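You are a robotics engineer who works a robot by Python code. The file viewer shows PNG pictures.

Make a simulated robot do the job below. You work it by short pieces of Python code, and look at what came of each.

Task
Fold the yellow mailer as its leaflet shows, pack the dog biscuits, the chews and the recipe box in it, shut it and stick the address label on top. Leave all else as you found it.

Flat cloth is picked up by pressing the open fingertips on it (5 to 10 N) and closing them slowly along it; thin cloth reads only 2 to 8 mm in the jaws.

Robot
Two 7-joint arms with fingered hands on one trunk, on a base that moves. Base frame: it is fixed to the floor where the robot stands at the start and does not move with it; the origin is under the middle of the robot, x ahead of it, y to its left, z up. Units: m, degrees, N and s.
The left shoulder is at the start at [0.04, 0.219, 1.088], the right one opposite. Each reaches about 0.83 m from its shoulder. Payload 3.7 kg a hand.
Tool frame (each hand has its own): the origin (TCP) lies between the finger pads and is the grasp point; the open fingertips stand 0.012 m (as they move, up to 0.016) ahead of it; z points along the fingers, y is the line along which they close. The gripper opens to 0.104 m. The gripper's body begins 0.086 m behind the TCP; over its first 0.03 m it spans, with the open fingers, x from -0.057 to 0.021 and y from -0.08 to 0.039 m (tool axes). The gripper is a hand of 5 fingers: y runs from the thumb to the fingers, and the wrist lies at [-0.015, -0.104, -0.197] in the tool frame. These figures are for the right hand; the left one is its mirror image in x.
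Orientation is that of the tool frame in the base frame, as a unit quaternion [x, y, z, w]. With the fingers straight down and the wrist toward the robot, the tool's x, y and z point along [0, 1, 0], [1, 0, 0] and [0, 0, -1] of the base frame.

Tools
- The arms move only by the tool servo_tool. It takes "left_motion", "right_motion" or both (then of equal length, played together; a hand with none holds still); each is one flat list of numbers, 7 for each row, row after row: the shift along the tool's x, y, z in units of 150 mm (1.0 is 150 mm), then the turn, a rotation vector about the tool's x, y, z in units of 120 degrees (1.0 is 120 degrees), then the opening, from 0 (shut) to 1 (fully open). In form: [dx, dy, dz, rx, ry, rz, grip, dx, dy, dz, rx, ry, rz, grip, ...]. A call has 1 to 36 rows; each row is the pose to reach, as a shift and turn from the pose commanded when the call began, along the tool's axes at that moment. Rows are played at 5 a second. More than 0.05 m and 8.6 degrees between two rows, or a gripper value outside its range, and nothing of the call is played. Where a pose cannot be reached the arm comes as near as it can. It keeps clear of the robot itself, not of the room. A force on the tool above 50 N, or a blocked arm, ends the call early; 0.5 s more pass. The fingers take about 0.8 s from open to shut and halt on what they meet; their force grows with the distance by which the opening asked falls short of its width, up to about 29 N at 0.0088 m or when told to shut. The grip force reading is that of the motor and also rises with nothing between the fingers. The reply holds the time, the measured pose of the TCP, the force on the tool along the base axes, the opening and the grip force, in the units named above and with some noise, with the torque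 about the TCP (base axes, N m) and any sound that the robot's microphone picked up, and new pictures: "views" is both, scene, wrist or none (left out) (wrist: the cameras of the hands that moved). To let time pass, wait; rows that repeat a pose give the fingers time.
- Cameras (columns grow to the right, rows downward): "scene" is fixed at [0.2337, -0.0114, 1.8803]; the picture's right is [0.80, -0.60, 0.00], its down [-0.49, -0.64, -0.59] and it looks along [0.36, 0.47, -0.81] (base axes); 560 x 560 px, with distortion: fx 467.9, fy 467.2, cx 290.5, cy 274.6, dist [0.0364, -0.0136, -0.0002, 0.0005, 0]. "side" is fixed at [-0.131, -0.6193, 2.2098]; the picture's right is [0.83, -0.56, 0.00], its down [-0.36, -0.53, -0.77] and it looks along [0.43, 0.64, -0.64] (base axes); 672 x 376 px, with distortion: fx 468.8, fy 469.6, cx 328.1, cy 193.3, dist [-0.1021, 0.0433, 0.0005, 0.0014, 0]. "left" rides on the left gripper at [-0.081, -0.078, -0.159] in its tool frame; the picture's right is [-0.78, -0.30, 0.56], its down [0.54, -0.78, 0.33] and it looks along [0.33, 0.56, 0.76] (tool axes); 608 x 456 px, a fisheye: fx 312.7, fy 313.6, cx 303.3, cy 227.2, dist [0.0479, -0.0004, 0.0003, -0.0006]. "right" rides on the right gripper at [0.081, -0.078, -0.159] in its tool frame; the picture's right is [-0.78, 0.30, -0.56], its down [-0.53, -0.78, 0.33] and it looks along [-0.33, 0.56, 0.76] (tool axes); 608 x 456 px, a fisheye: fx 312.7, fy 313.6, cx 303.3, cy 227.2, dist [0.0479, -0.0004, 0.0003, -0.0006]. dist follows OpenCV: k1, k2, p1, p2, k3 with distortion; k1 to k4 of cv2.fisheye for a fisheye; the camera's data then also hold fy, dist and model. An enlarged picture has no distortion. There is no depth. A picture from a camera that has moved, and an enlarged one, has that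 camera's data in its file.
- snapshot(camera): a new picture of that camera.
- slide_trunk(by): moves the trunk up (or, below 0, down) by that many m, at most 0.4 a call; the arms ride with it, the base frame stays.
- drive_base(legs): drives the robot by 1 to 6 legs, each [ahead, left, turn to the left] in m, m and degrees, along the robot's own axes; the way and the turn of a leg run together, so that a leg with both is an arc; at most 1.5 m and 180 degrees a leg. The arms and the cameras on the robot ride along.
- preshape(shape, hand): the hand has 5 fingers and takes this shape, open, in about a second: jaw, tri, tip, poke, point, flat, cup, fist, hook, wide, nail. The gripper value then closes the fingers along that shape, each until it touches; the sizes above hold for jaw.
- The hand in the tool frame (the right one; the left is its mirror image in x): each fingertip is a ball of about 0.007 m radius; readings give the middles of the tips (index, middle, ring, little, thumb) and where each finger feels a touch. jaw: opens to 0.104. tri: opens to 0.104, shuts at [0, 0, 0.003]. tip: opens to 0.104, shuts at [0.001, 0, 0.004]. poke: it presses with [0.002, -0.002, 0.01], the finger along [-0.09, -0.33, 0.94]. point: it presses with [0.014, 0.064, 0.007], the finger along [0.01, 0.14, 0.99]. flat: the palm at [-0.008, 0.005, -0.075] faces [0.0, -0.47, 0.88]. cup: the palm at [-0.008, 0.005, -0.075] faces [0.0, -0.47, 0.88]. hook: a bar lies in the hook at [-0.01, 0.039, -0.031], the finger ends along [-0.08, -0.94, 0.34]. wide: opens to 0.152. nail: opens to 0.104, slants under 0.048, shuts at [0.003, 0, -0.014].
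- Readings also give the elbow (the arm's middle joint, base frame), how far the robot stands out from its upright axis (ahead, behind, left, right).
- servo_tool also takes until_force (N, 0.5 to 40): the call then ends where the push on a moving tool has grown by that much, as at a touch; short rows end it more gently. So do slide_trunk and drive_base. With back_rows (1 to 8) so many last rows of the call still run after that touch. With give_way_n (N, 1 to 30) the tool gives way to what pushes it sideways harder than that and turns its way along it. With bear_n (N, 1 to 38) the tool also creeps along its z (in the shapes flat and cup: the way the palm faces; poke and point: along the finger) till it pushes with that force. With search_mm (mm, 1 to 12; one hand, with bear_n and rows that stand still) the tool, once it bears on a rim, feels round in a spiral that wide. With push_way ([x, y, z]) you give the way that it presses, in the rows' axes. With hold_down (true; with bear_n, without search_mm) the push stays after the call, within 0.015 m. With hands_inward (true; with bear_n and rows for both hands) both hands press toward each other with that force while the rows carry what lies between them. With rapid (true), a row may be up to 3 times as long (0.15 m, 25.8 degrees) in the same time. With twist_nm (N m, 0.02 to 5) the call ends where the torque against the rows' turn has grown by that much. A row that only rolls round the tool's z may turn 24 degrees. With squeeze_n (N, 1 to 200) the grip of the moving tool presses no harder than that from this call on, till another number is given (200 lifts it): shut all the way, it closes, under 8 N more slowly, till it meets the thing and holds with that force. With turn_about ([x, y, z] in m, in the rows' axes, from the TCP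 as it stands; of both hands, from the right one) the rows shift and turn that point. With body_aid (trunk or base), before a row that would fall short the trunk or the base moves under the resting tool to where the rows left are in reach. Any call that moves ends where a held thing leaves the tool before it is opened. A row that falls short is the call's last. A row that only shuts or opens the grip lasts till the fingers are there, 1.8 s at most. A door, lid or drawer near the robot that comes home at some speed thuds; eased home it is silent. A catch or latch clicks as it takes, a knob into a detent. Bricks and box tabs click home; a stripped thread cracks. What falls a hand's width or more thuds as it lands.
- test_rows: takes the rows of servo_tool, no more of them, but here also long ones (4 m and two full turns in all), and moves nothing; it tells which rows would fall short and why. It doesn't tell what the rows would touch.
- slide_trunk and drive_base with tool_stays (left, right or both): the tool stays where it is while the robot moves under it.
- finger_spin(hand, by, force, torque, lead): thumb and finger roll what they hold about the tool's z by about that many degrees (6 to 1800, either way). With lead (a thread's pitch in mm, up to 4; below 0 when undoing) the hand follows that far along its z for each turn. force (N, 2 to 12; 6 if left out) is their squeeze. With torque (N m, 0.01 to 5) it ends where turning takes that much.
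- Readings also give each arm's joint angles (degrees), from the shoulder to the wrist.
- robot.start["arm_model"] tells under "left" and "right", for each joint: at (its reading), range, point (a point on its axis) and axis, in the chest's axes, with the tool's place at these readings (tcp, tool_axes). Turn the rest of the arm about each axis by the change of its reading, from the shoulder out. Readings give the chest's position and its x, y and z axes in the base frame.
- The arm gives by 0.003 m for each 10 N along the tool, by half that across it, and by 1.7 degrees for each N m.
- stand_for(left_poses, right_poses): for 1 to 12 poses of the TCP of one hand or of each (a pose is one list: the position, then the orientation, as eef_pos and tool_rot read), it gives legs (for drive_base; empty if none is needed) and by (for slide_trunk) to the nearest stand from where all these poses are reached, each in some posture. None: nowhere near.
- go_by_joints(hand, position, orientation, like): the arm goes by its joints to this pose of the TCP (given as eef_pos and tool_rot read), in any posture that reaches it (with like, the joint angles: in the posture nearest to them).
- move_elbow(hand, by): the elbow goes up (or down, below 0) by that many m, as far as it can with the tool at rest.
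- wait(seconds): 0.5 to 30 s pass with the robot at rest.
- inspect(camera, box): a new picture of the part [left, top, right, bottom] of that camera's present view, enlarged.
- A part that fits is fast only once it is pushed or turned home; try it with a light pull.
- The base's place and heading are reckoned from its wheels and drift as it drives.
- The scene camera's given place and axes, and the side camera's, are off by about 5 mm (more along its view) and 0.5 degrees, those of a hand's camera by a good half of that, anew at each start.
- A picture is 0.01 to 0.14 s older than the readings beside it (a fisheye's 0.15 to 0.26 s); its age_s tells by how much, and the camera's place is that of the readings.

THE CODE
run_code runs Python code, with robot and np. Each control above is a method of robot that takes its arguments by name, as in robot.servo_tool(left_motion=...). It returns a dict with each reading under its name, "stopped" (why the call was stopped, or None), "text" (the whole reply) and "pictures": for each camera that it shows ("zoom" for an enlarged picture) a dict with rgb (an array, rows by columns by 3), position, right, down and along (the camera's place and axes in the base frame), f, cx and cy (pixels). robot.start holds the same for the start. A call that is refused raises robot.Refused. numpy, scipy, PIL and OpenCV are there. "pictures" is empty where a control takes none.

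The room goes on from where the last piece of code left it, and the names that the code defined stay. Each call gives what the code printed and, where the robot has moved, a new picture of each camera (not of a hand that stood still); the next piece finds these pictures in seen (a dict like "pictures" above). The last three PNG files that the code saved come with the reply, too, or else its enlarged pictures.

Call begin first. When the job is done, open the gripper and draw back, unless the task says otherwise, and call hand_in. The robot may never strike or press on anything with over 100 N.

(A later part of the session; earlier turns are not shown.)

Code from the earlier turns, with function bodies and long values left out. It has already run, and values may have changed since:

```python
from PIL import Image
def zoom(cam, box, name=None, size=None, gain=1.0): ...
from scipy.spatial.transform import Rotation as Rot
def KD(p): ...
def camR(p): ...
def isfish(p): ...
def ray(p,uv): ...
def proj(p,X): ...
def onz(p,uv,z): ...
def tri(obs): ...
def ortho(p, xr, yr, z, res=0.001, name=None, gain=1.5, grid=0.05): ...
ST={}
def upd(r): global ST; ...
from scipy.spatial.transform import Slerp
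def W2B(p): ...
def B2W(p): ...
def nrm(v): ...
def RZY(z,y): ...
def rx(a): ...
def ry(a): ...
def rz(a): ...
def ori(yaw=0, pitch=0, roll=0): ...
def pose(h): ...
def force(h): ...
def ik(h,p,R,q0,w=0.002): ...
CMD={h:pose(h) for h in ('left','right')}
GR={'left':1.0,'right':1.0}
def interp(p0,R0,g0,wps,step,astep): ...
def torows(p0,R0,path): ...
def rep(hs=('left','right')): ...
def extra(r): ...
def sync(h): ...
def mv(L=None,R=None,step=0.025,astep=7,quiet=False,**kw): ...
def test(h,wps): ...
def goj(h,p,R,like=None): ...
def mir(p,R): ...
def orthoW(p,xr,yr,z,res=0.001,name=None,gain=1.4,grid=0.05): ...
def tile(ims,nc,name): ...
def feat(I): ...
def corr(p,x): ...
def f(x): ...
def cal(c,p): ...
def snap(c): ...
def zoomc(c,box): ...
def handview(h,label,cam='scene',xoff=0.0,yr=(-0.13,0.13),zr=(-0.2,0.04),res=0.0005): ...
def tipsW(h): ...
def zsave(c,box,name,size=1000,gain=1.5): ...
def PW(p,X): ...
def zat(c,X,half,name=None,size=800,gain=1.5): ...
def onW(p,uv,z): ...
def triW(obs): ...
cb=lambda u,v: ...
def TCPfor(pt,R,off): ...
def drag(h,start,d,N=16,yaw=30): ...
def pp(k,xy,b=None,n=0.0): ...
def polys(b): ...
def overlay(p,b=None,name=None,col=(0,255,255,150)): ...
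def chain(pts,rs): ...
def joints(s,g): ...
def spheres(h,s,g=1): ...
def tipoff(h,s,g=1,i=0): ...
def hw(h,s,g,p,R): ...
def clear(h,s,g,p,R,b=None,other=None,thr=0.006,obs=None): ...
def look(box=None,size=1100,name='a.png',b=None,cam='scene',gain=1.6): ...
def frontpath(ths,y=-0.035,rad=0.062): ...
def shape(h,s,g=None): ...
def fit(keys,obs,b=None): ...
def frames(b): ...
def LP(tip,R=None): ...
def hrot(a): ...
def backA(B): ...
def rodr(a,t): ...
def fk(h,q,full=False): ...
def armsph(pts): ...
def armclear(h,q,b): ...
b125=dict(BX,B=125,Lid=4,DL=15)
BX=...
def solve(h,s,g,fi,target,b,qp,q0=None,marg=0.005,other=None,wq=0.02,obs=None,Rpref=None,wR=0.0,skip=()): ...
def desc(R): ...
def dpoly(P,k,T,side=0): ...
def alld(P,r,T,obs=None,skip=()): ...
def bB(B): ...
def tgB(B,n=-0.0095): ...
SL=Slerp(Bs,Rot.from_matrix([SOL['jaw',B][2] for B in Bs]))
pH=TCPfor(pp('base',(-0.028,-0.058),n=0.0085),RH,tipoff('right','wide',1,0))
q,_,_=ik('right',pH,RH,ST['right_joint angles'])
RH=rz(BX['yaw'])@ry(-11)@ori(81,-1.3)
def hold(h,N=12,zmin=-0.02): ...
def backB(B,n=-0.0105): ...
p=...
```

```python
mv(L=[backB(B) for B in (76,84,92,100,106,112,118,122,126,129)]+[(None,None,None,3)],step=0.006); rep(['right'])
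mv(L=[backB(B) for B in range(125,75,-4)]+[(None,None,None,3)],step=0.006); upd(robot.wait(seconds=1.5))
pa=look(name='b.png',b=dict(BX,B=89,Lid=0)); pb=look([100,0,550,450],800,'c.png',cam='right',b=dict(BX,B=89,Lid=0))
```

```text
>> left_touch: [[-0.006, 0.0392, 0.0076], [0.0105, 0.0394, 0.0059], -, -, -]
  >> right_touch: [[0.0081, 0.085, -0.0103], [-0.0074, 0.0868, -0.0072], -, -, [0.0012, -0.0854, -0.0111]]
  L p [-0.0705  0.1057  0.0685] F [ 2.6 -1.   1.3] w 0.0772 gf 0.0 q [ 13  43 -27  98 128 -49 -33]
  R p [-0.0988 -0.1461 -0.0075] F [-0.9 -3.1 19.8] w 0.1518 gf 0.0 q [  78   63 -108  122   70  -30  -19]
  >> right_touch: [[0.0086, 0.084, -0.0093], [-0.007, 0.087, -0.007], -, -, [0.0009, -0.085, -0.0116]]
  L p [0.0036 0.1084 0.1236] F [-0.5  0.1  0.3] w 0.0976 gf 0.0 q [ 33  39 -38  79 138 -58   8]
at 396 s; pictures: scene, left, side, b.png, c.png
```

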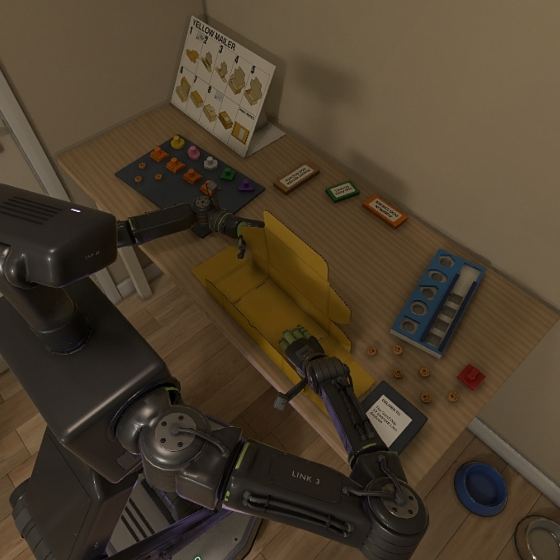

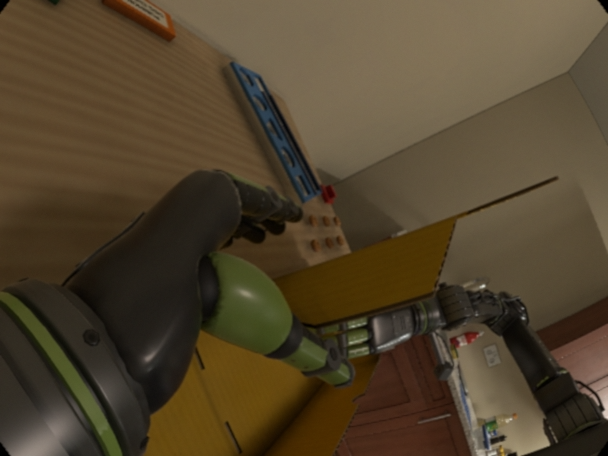

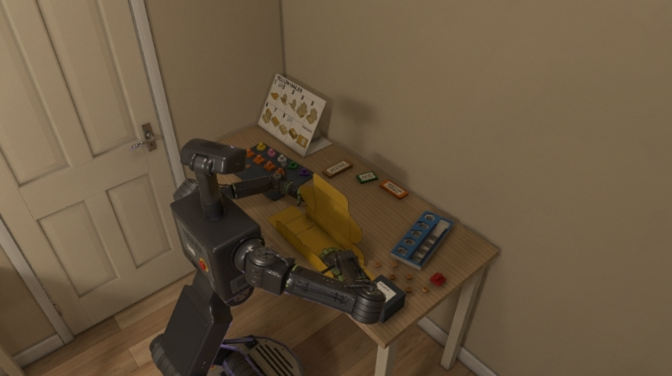

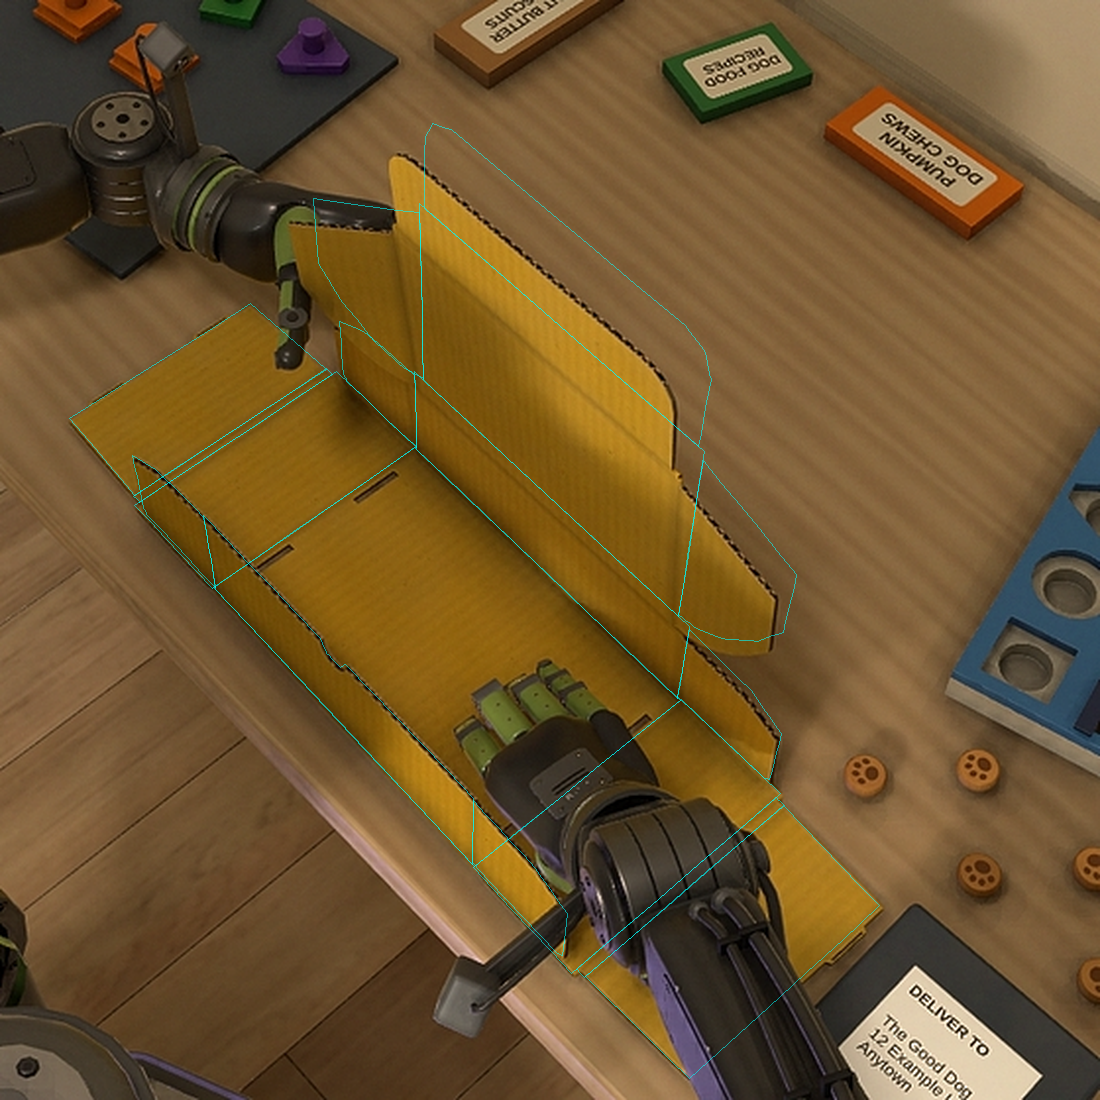

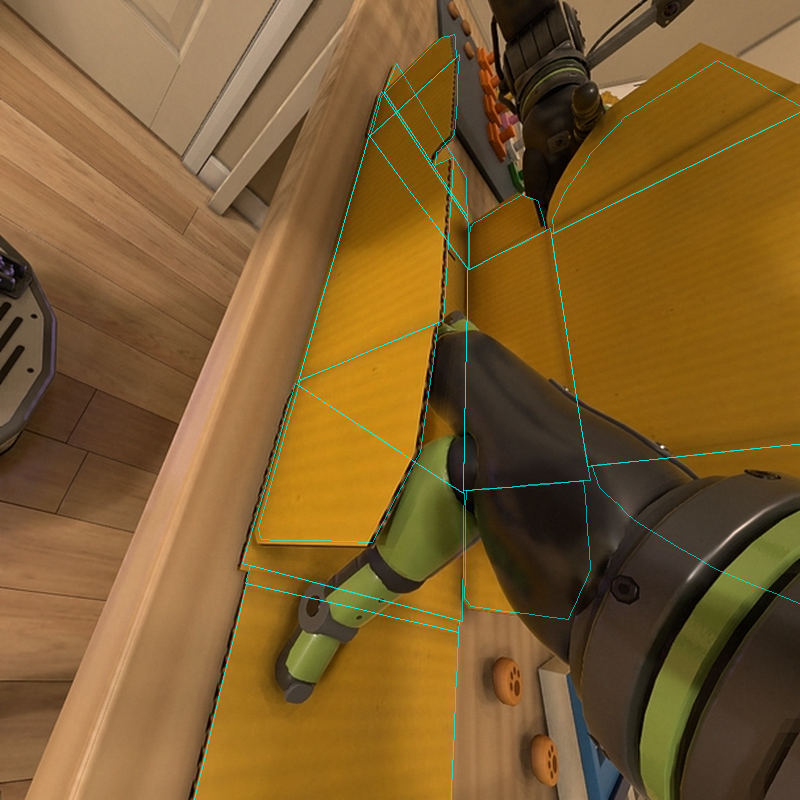

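```python
pl=snap('left')
BX=fit(['B','Lid','DL','DR'],[(pa,'Lid',(.304,.107),(393,221)),(pa,'Lid',(.304,-.107),(678,471)),(pa,'DR',(.274,-.174),(776,597)),(pa,'DL',(.274,.174),(289,222)),(pa,'EBR',(.135,-.1875),(777,740)),(pb,'DL',(.274,.174),(701,43))],dict(BX,B=93,Lid=1))
SIDE={}
qp=np.array(ST['left_joint angles']); REV={}
for B in (100,90,80,70,60,52):
    b=dict(BX,B=B,Lid=np.interp(B,[60,94],[-10,1])); tg=pp('Lid',(0.175,0.088),b,n=0.0105)
    q,P,R,c=solve('left','jaw',0.8,4,tg,b,qp,Rpref=hrot((B-90)*0.7)@RZY([0.1,-1,-0.15],[1,0,0]),wR=0.05); qp=q; REV[B]=(P,R,0.8)
    print(B,P,q.round(),round(c,1),*desc(R),clear('left','jaw',0.8,P,R,b,thr=0.004))
p0,R0=CMD['left']
for p,R,g in interp(p0,R0,1,[(REV[100][0]+[0,0.03,0],REV[100][1],0.8),REV[100]],0.01,8): print(clear('left','jaw',g,p,R,BX,thr=0.005))
```

```text
{'B': 91.7, 'Lid': 2.8, 'DL': 24.5, 'DR': 0.8} res mm [0.1 0.8 2.  0.7 1.8 3.8]
100 [0.0361 0.0636 0.0991] [ 36.  32. -40.  75. 128. -52.  -4.] 87.2 axis [ 0.27 -0.96 -0.09] z [-0.36 -0.92 -0.15] x [ 0.1   0.13 -0.99] [('DL', 'thb', -7), ('Lid', 'thb', -6), ('DL', 'thbT', -6), ('Lid', 'thbT', -5)]
90 [0.0532 0.0627 0.0959] [ 39.  28. -39.  67. 127. -57.   4.] 87.2 axis [ 0.25 -0.96 -0.1 ] z [-0.38 -0.92 -0.06] x [-0.06  0.09 -0.99] [('DL', 'thb', -7), ('Lid', 'thb', -6), ('DL', 'thbT', -6), ('Lid', 'thbT', -5)]
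80 [0.0705 0.0617 0.0904] [ 42.  25. -39.  58. 128. -61.   9.] 87.2 axis [ 0.24 -0.97 -0.09] z [-0.38 -0.92  0.05] x [-0.21  0.04 -0.98] [('DL', 'thb', -7), ('Lid', 'thb', -6), ('DL', 'thbT', -6), ('Lid', 'thbT', -5)]
70 [0.0866 0.0613 0.0803] [ 44.  22. -39.  51. 127. -64.  16.] 87.4 axis [ 0.23 -0.97 -0.11] z [-0.36 -0.93  0.13] x [-0.38  0.02 -0.93] [('DL', 'thb', -7), ('Lid', 'thb', -6), ('DL', 'thbT', -6), ('Lid', 'thbT', -5)]
60 [0.1054 0.0594 0.0789] [ 50.  15. -36.  34. 128. -72.   3.] 89.9 axis [ 0.22 -0.97 -0.05] z [-0.39 -0.91  0.12] x [-0.28 -0.01 -0.96] [('DL', 'thb', -7), ('Lid', 'thb', -6), ('DL', 'thbT', -6), ('Lid', 'thbT', -5)]
52 [0.1191 0.0615 0.0737] [ 51.  14. -35.  30. 127. -70.  -1.] 102.0 axis [ 0.26 -0.96 -0.07] z [-0.35 -0.93  0.08] x [-0.23  0.01 -0.97] [('DL', 'thb', -9), ('DL', 'thbT', -5), ('Lid', 'thb', -4), ('Lid', 'thbT', -3)]
[('DL', 'thb', 0)]
[('DL', 'thb', -4)]
[('DL', 'thb', -6), ('DL', 'thbT', 4)]
[('DL', 'thb', -8), ('DL', 'thbT', -1)]
[('DL', 'thb', -7), ('DL', 'thbT', -5)]
[('DL', 'thb', -10), ('DL', 'thbT', -2)]
[('DL', 'thb', -9), ('DL', 'thbT', 2)]
[('DL', 'thb', -10), ('Lid', 'thb', 4)]
at 396 s; pictures: none, as the robot has not moved
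```

```python
p0,R0=CMD['left']
mv(L=[(p0+[0.005,0.11,0.02],R0,1)],step=0.012)
HR=('right','wide',1,*pose('right'))
def earpath(h,s,g,fi,k,angs,r=0.052,z=0.035,R0=None,other=None,b0=None,wq=0.03,verbose=True):
    global SIDE
    SIDE={k:-1}; sx=1 if k[1]=='B' else -1; sy=1 if k[2]=='L' else -1; out=[]; qp=None
    for a in angs:
        b=dict(b0 or BX); b[k]=a; tg=pp(k,(sx*(0.077+z),sy*(0.1155+r)),b,n=-0.0095)
        if qp is None: qp,_,_=ik(h,TCPfor(tg,R0,tipoff(h,s,g,fi)),R0,[60,40,-60,90,110,-55,-50])
        q,P,R,c=solve(h,s,g,fi,tg,b,qp,other=other,wq=wq,marg=0.008); qp=q; out.append((a,P,R,q))
        if verbose: print(k,a,P,q.round(),round(c,1),*desc(R),clear(h,s,g,P,R,b,thr=0.004))
    SIDE={}; return out
EB=earpath('left','point',1,0,'EBL',[-5,20,45,70,95,115,130],R0=RZY([-0.2,-0.7,-0.6],[0.6,-0.6,0.5]),other=HR)
EF=earpath('left','point',1,0,'EFL',[-5,20,45,70,95,115,130],R0=ori(-60,20),other=HR,b0=dict(BX,EBL=92))
```

```text
>> right_touch: [[0.0079, 0.0844, -0.0088], [-0.007, 0.0872, -0.006], -, -, [0.0008, -0.0852, -0.0114]]
  L p [0.0089 0.2183 0.1435] F [ 0.3 -0.2  0.4] w 0.0982 gf 0.0 q [ 35  46 -33  68 143 -74   5]
EBL -5 [0.0146 0.2109 0.0038] [ 43.  44. -48.  64. 128. -70. -66.] 0.1 axis [ 0.14 -0.91 -0.39] z [-0.18 -0.56 -0.81] x [ 0.86  0.3  -0.41] [('EBL', 'idxT', 1), ('EBL', 'idx', 3)]
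EBL 20 [-0.0056  0.2138  0.0035] [ 42.  45. -48.  65. 129. -73. -67.] 0.0 axis [ 0.07 -0.92 -0.39] z [-0.23 -0.55 -0.8 ] x [ 0.87  0.25 -0.42] [('EBL', 'idxT', 2)]
EBL 45 [-0.0233  0.2069  0.0032] [ 42.  46. -49.  67. 129. -75. -67.] 0.0 axis [ 0.   -0.92 -0.39] z [-0.28 -0.53 -0.8 ] x [ 0.88  0.19 -0.43] [('EBL', 'idxT', 2)]
EBL 70 [-0.0355  0.1913  0.0027] [ 42.  45. -50.  69. 128. -76. -67.] 0.0 axis [-0.06 -0.92 -0.39] z [-0.31 -0.51 -0.8 ] x [ 0.9   0.13 -0.43] [('EBL', 'idxT', 2)]
EBL 95 [-0.0413  0.1693  0.0012] [ 42.  43. -51.  70. 128. -76. -67.] 0.0 axis [-0.09 -0.92 -0.37] z [-0.33 -0.52 -0.79] x [ 0.9   0.09 -0.43] [('EBL', 'idxT', 2)]
EBL 115 [-0.0398  0.1503  0.0001] [ 42.  41. -51.  70. 128. -74. -67.] 0.0 axis [-0.09 -0.93 -0.35] z [-0.33 -0.53 -0.78] x [ 0.9   0.07 -0.43] [('EBL', 'idxT', 2)]
EBL 130 [-0.0352  0.1369 -0.0005] [ 42.  39. -51.  70. 127. -73. -67.] 0.0 axis [-0.09 -0.94 -0.34] z [-0.32 -0.54 -0.78] x [ 0.9   0.07 -0.43] [('EBL', 'idxT', 2)]
EFL -5 [-0.1612  0.2234  0.0156] [ 38.  87. -75. 124. 132. -20. -77.] 0.0 axis [ 0.35 -0.75 -0.56] z [ 0.13 -0.3  -0.94] x [ 0.9   0.44 -0.02] [('EFL', 'idxT', 2), ('EFL', 'idx', 3)]
EFL 20 [-0.1383  0.2236  0.0143] [ 39.  84. -74. 121. 132. -20. -77.] 0.0 axis [ 0.38 -0.75 -0.54] z [ 0.16 -0.31 -0.94] x [0.9  0.45 0.01] [('EFL', 'idxT', 2)]
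EFL 45 [-0.1168  0.2138  0.0122] [ 40.  80. -73. 118. 132. -20. -77.] 0.0 axis [ 0.39 -0.76 -0.52] z [ 0.19 -0.32 -0.93] x [0.89 0.45 0.02] [('EFL', 'idxT', 2)]
EFL 70 [-0.1007  0.1959  0.0097] [ 41.  76. -73. 116. 131. -20. -77.] 0.0 axis [ 0.39 -0.78 -0.49] z [ 0.2  -0.36 -0.91] x [0.9  0.44 0.03] [('EFL', 'idxT', 2)]
EFL 95 [-0.0928  0.1733  0.0074] [ 41.  72. -73. 114. 131. -20. -77.] 0.0 axis [ 0.38 -0.81 -0.46] z [ 0.19 -0.39 -0.9 ] x [0.91 0.42 0.01] [('EFL', 'idxT', 2)]
EFL 115 [-0.0936  0.1545  0.0058] [ 41.  69. -73. 113. 131. -20. -77.] 0.0 axis [ 0.35 -0.83 -0.44] z [ 0.18 -0.42 -0.89] x [ 0.92  0.39 -0.  ] [('EFL', 'idxT', 2)]
EFL 130 [-0.0982  0.1415  0.0049] [ 41.  67. -73. 114. 131. -20. -77.] 0.0 axis [ 0.33 -0.84 -0.42] z [ 0.17 -0.44 -0.88] x [ 0.93  0.37 -0.01] [('EFL', 'idxT', 2)]
at 399 s; pictures: scene, left, side
```

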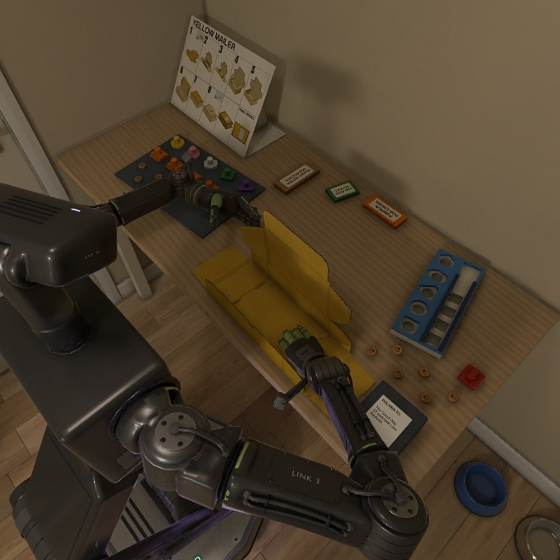

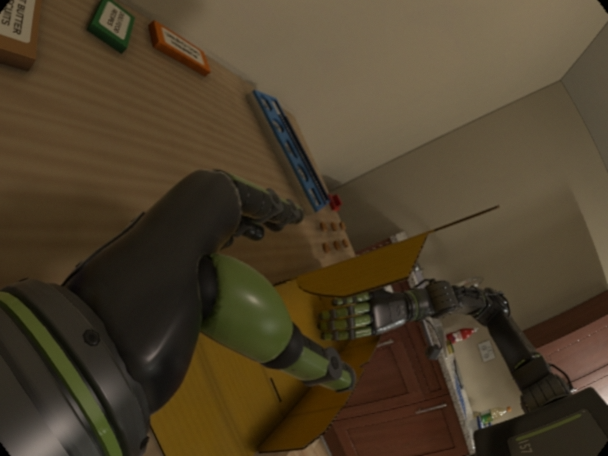

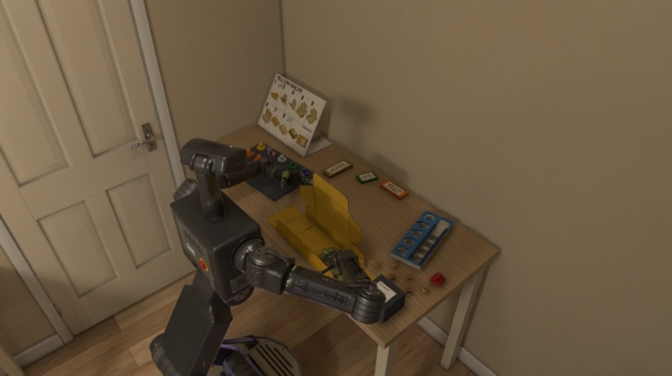

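```python
def earfun(h,s,fi,k,sol,r=0.052,z=0.035):
    sx=1 if k[1]=='B' else -1; sy=1 if k[2]=='L' else -1
    A=[x[0] for x in sol]; sl=Slerp(A,Rot.from_matrix([x[2] for x in sol]))
    def f(a,dr=0.0):
        R=sl(np.clip(a,A[0],A[-1])).as_matrix(); b=dict(BX); b[k]=a
        return TCPfor(pp(k,(sx*(0.077+z),sy*(0.1155+r+dr)),b,n=-0.0095),R,tipoff(h,s,1,fi)),R
    return f
def chk(h,s,wps,b=None,g=None,thr=0.005,other=None,step=0.015,start=None):
    worst={}
    for i,(p,R,gg) in enumerate(interp(*(start or CMD[h]),GR[h],wps,step,10)):
        for k,l,d in clear(h,s,gg if g is None else g,p,R,b,other,thr):
            if d<worst.get((k,l),(99,))[0]: worst[k,l]=(d,i)
    print('chk',sorted([(v,k) for k,v in worst.items()])[:8])
shape('left','point')
eb=earfun('left','point',0,'EBL',EB)
p1,R1=eb(-12)
app=[(p1+[0,0.075,0.09],R1),(p1+[0,0.06,0.015],R1),(p1,R1)]
chk('left','point',app,thr=0.01); test('left',app+[eb(a) for a in range(0,130,10)])
mv(L=app[:1],step=0.02,quiet=True); mv(L=app[1:],step=0.01)
mv(L=[eb(a) for a in range(0,121,10)]+[eb(124),(None,None,None,2)],step=0.006)
pa1=look([215,235,335,355],800,name='a.png',b=dict(BX,EBL=123))
mv(L=[eb(a) for a in range(110,59,-10)],step=0.008)
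pa=look([215,235,335,355],800,name='b.png',b=dict(BX,EBL=88)); pc=look([280,80,608,400],800,'c.png',cam='left',b=dict(BX,EBL=88))
```

```text
>> right_touch: [[0.0079, 0.0828, -0.0103], [-0.0072, 0.0871, -0.0073], -, -, [0.0009, -0.0849, -0.0103]]
chk [((8, 18), ('EBL', 'thbT'))]
  >> every row is in reach
  >> left fingertips at the last pose, as now bent (base frame): [[0.589, 0.598, 0.88], [0.6, 0.688, 0.889], [0.614, 0.696, 0.884], [0.626, 0.7, 0.882], [0.582, 0.635, 0.893]]
  >> right_touch: [[0.0084, 0.0833, -0.0091], [-0.0073, 0.0867, -0.0055], -, -, [0.0008, -0.0848, -0.0101]]
  >> right_touch: [[0.0072, 0.0839, -0.0085], [-0.0072, 0.0867, -0.0063], -, -, [0.001, -0.0849, -0.011]]
  L p [0.0217 0.21   0.0054] F [-0.   0.9  0.6] w 0.0000 gf 0.0 q [ 39  39 -35  62 117 -76 -62]
  >> left_touch: [[-0.0119, 0.0695, 0.0045], -, -, -, -]
  >> right_touch: [[0.0085, 0.0846, -0.0099], [-0.0066, 0.0871, -0.0058], -, -, [0.0007, -0.0848, -0.0124]]
  L p [-0.0381  0.1424 -0.0012] F [-0.2 -0.2 -0.6] w 0.0000 gf 0.0 q [ 36  36 -38  70 117 -79 -63]
  >> right_touch: [[0.0081, 0.0856, -0.0107], [-0.007, 0.0868, -0.0069], -, -, [0.0012, -0.0852, -0.0125]]
  L p [-0.0323  0.1985  0.0018] F [ 0.1 -0.2  0.1] w 0.0959 gf 0.0 q [ 36  41 -36  69 118 -81 -63]
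at 417 s; pictures: scene, left, side, a.png, b.png, c.png
```

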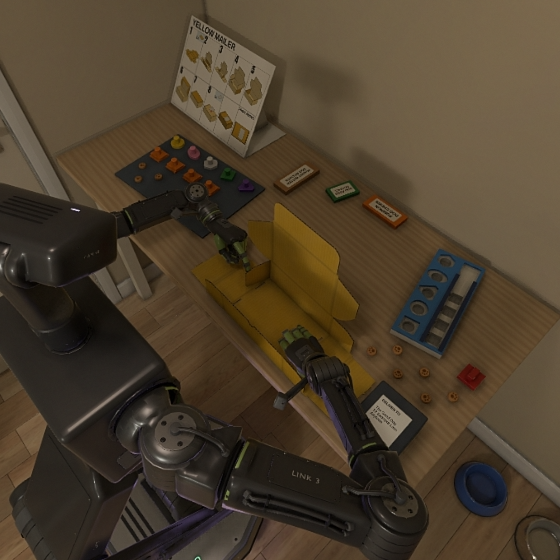

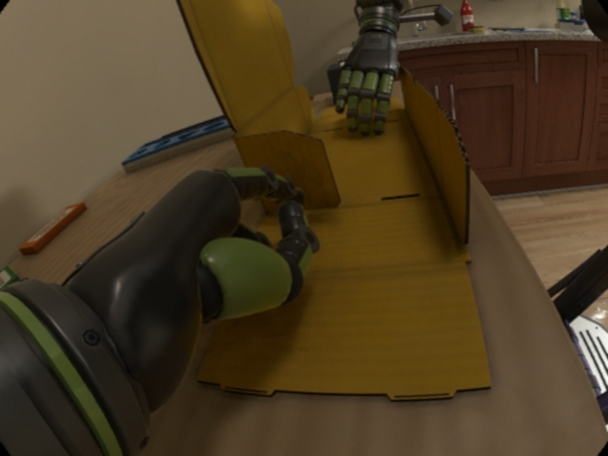

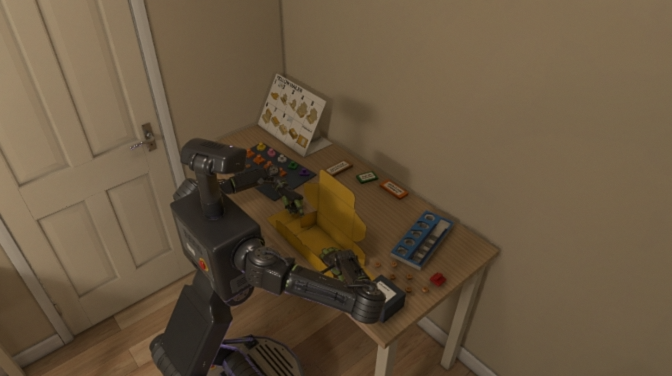

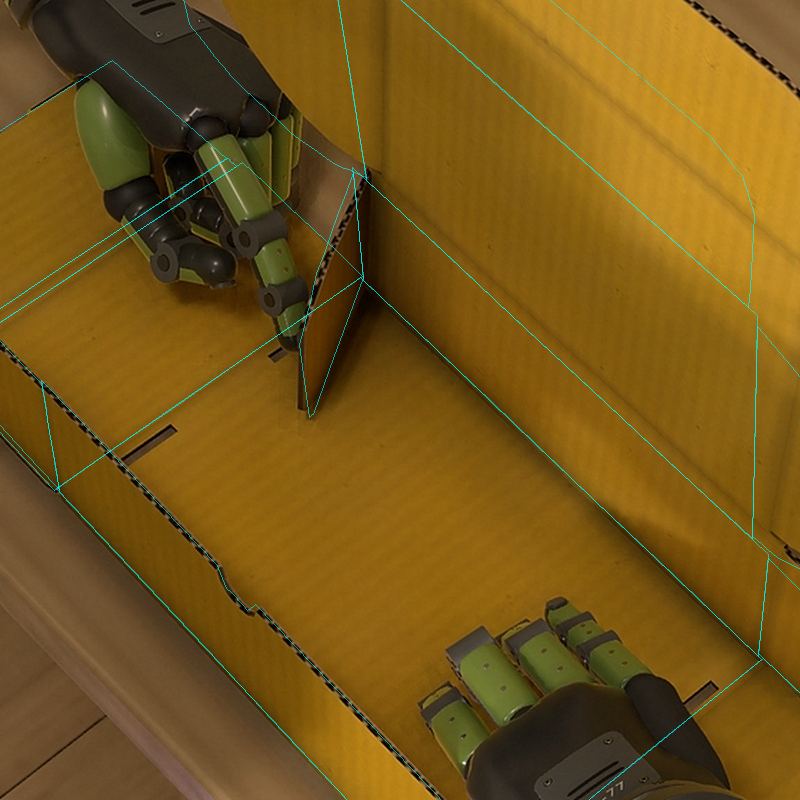

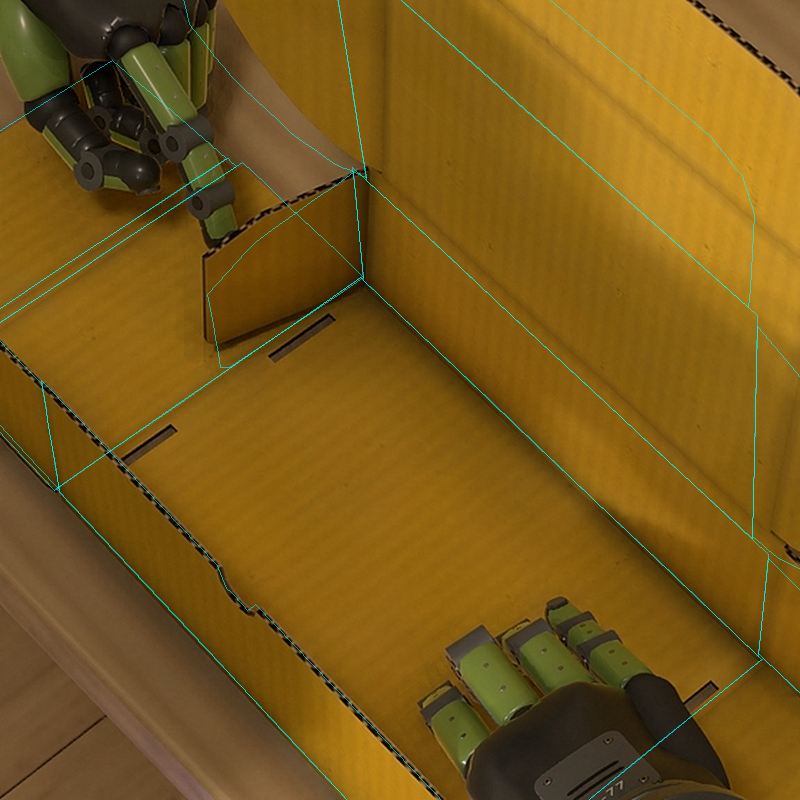

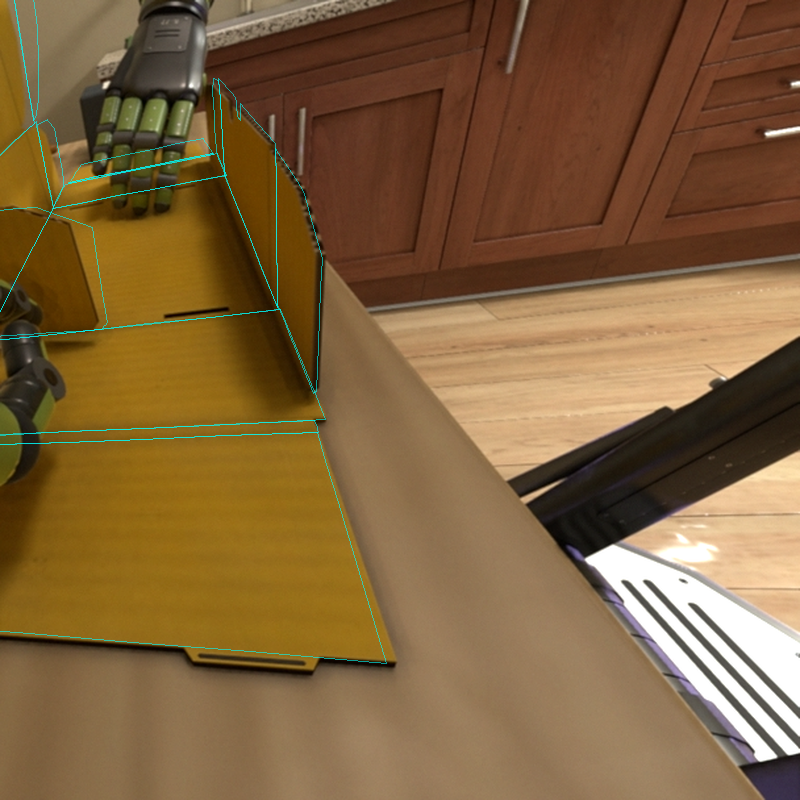

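```python
pA=look(name='a.png')
upd(robot.wait(seconds=10))
pB=look(name='b.png')
d=np.abs(pA['rgb'].astype(int)-pB['rgb'].astype(int)).sum(-1); Image.fromarray(np.clip(d,0,255).astype(np.uint8)).save('c.png')
```

```text
at 427 s; pictures: scene, side, a.png, b.png, c.png
```

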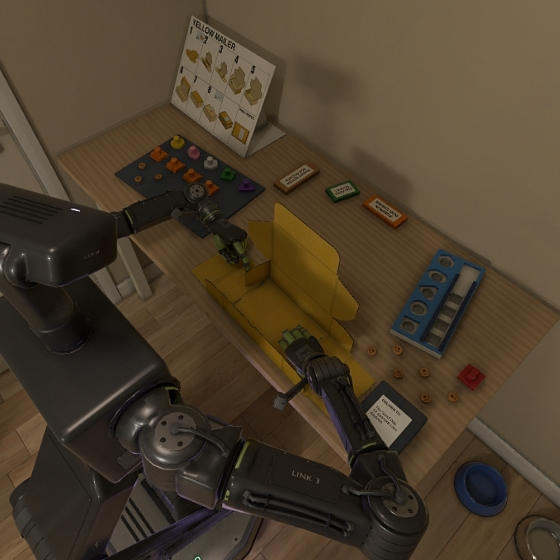

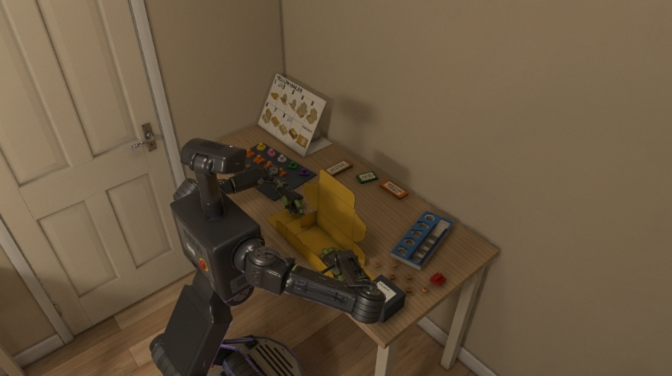

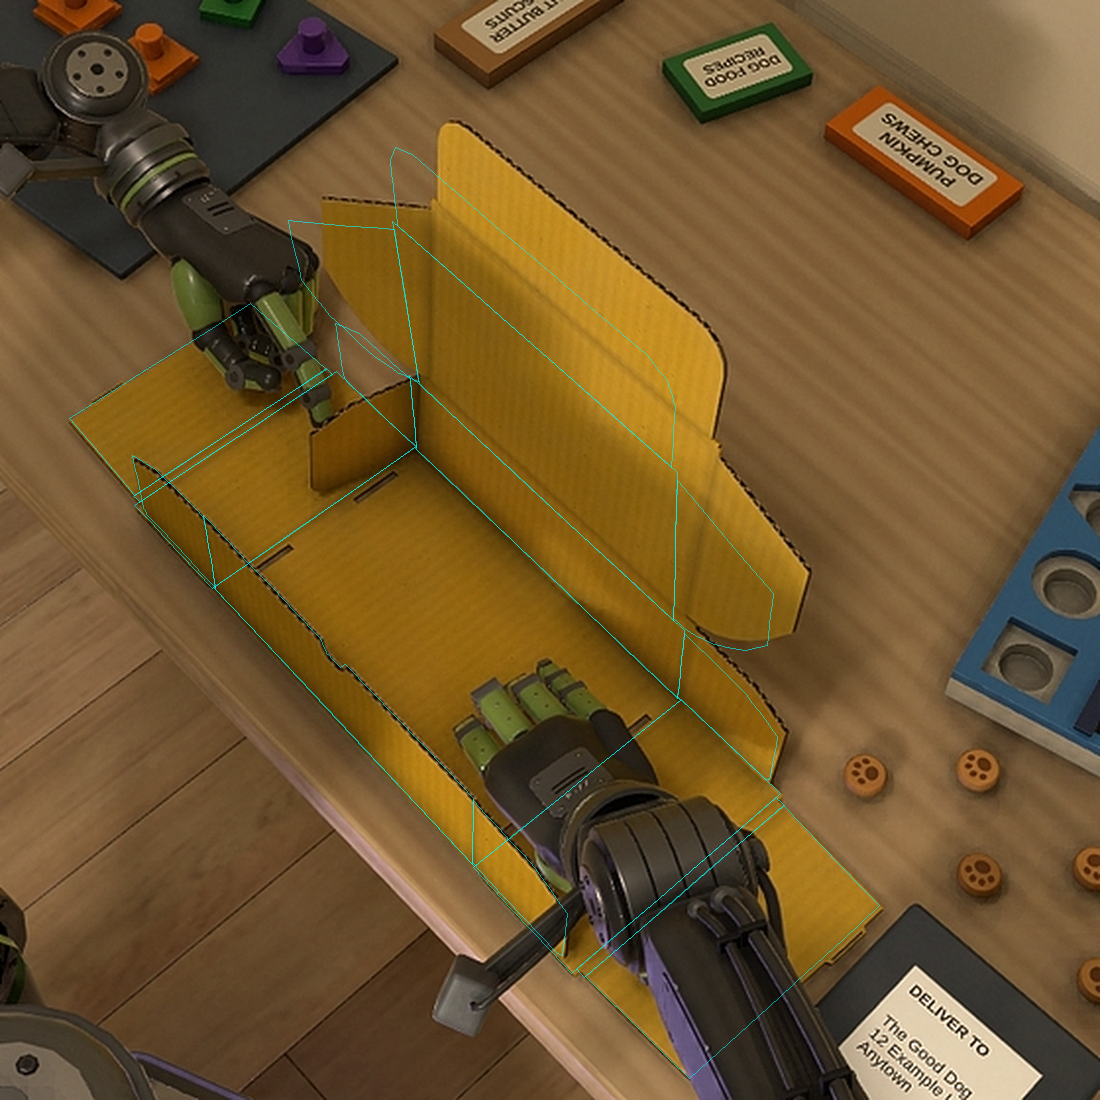

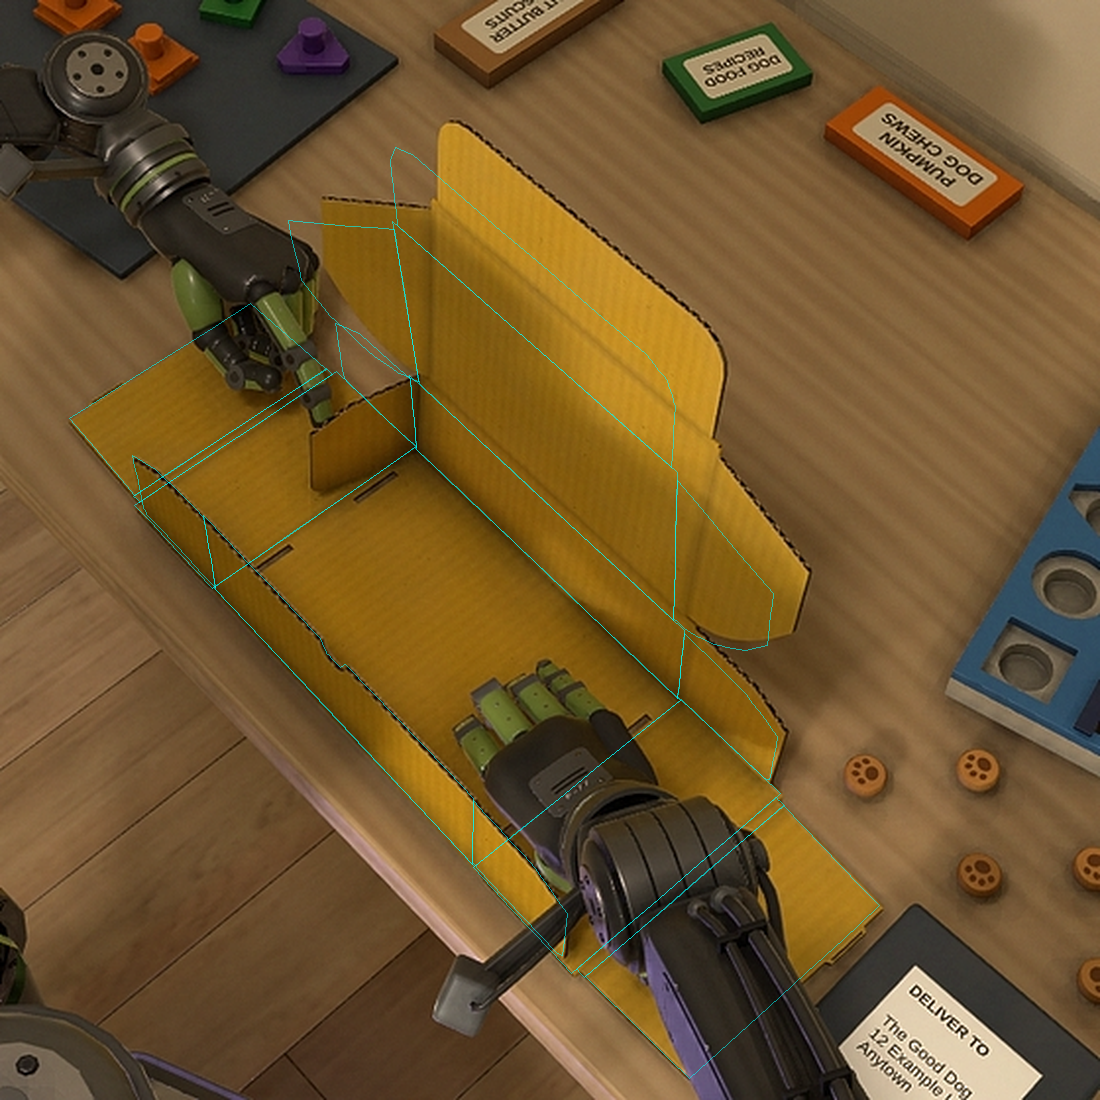

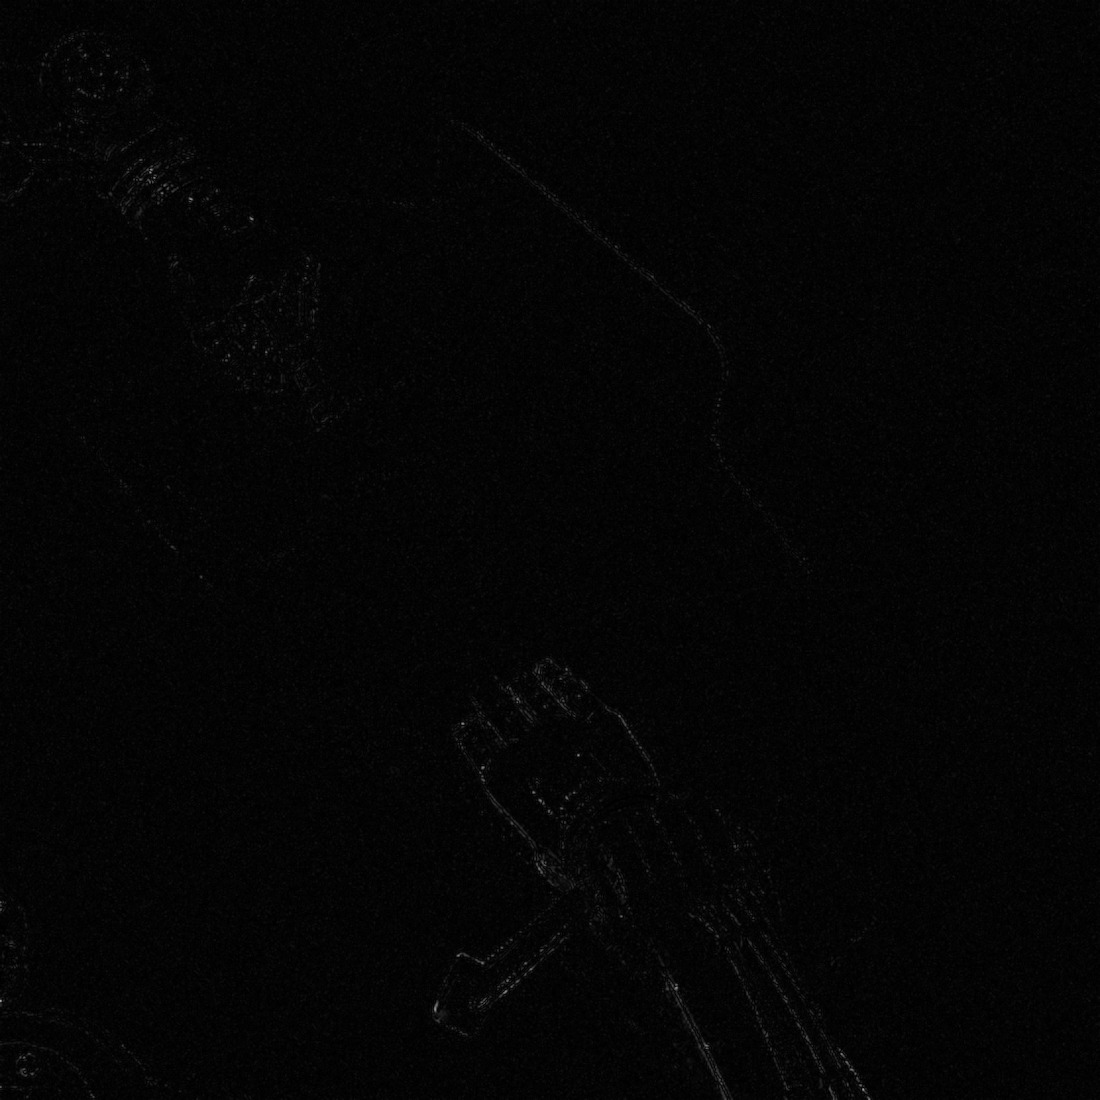

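```python
BX=fit(['B','Lid','DL','EBL'],[(pB,'Lid',(.304,.107),(433,201)),(pB,'Lid',(.304,-.107),(718,441)),(pB,'DR',(.274,-.174),(810,571)),(pB,'DL',(.274,.174),(323,198)),(pB,'EBR',(.135,-.1875),(786,734)),(pa,'EBL',(.135,.1875),(204,255)),(pa,'EBL',(.083,.1875),(206,340)),(pa,'EBL',(.151,.1155),(366,172))],dict(BX,B=87,EBL=76))
print(fit(['EBL'],[(pa1,'EBL',(.083,.1875),(300,408))],dict(BX,EBL=120))['EBL'])
mv(L=[eb(a) for a in range(70,131,10)]+[eb(137),(None,None,None,3)],step=0.006)
pa1=look([215,235,335,355],800,name='a.png',b=dict(BX,EBL=133))
mv(L=[eb(a) for a in range(130,69,-10)],step=0.008)
pa=look([215,235,335,355],800,name='b.png',b=dict(BX,EBL=88))
```

```text
{'B': 86.8, 'Lid': -0.0, 'DL': 24.8, 'EBL': 78.9} res mm [2.6 0.7 2.6 1.7 1.7 1.5 0.5 3.1]
{'EBL': 119.9} res mm [0.6]
119.91571803964152
  >> left_touch: [[-0.0104, 0.0688, 0.005], -, -, -, -]
  >> right_touch: [[0.0079, 0.0837, -0.0087], [-0.0068, 0.0867, -0.0057], -, -, [0.0006, -0.0854, -0.0118]]
  L p [-0.0285  0.1304  0.0034] F [-0.5  0.6  0.7] w 0.0959 gf 0.1 q [ 37  34 -39  69 117 -79 -62]
  >> right_touch: [[0.0083, 0.0845, -0.0102], [-0.0071, 0.0875, -0.0071], -, -, [0.001, -0.0853, -0.0122]]
  L p [-0.0314  0.1924  0.0054] F [0.1 0.3 0.5] w 0.0002 gf 0.0 q [ 37  40 -36  69 118 -82 -63]
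at 433 s; pictures: scene, left, side, a.png, b.png
```

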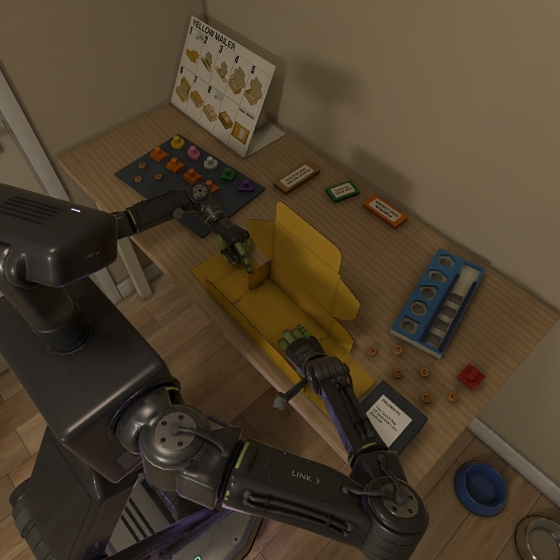

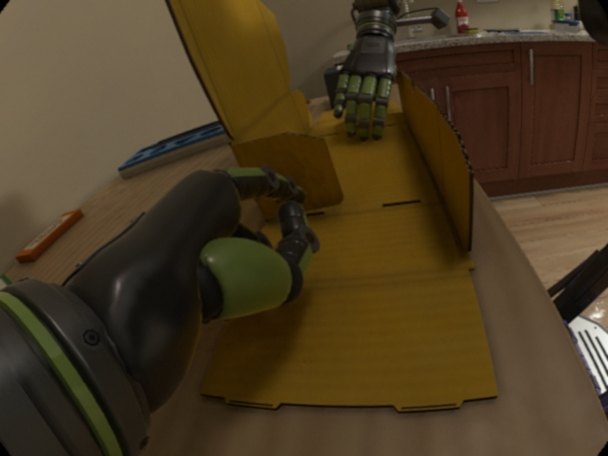

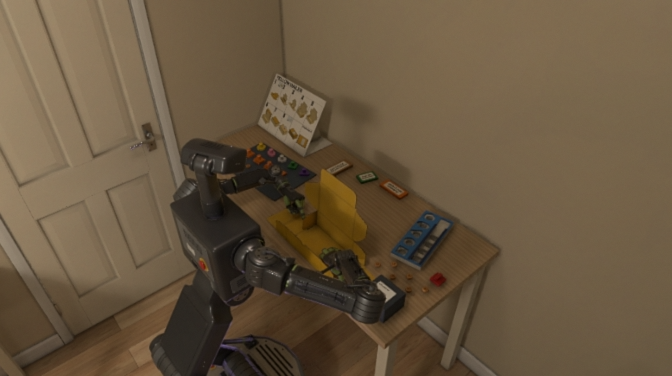

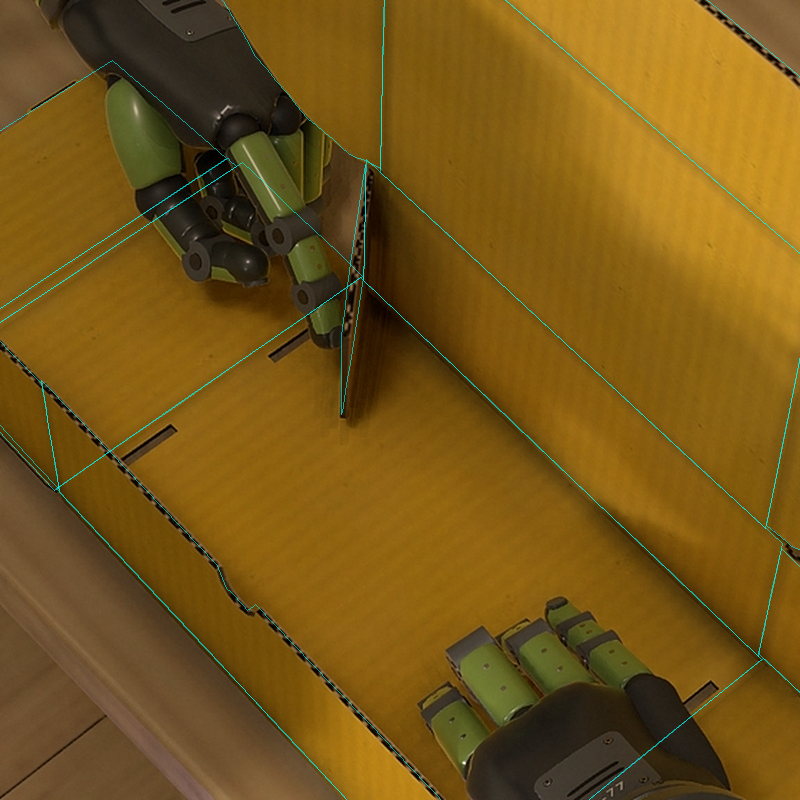

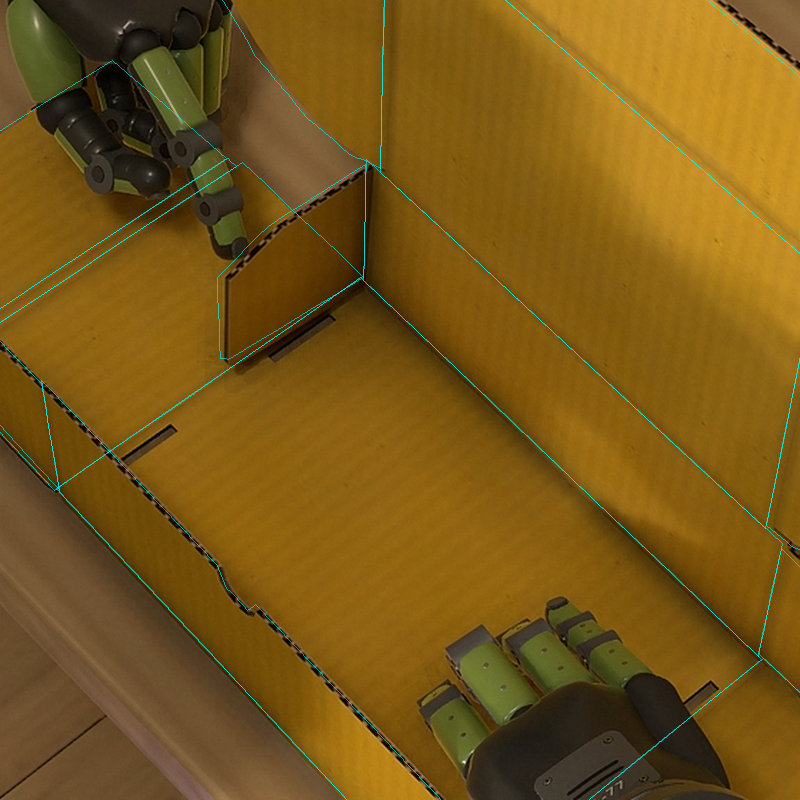

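```python
BX['EBL']=89
ef=earfun('left','point',0,'EFL',EF)
for a in (0,60,100,125,137): print(a,clear('left','point',1,*ef(a),dict(BX,EFL=a),HR,thr=0.007))
p0,R0=CMD['left']; p1,R1=ef(-14)
app=[(p0+[0,0.06,0.02],R0),(p1+[0.03,0.06,0.05],R1),(p1+[-0.005,0.05,0.01],R1),(p1,R1)]
chk('left','point',app,thr=0.012); test('left',app+[ef(a) for a in range(0,140,10)])
```

```text
0 [('EFL', 'idxT', 1), ('EFL', 'idx', 4)]
60 [('EFL', 'idxT', 2)]
100 [('EFL', 'idxT', 1)]
125 [('EFL', 'idxT', 1), ('EFL', 'idx', 7)]
137 [('EFL', 'idxT', 1), ('EFL', 'idx', 5)]
chk []
  >> every row is in reach
  >> left fingertips at the last pose, as now bent (base frame): [[0.534, 0.581, 0.884], [0.512, 0.671, 0.901], [0.524, 0.682, 0.903], [0.534, 0.69, 0.907], [0.511, 0.615, 0.892]]
at 433 s; pictures: scene, side
```

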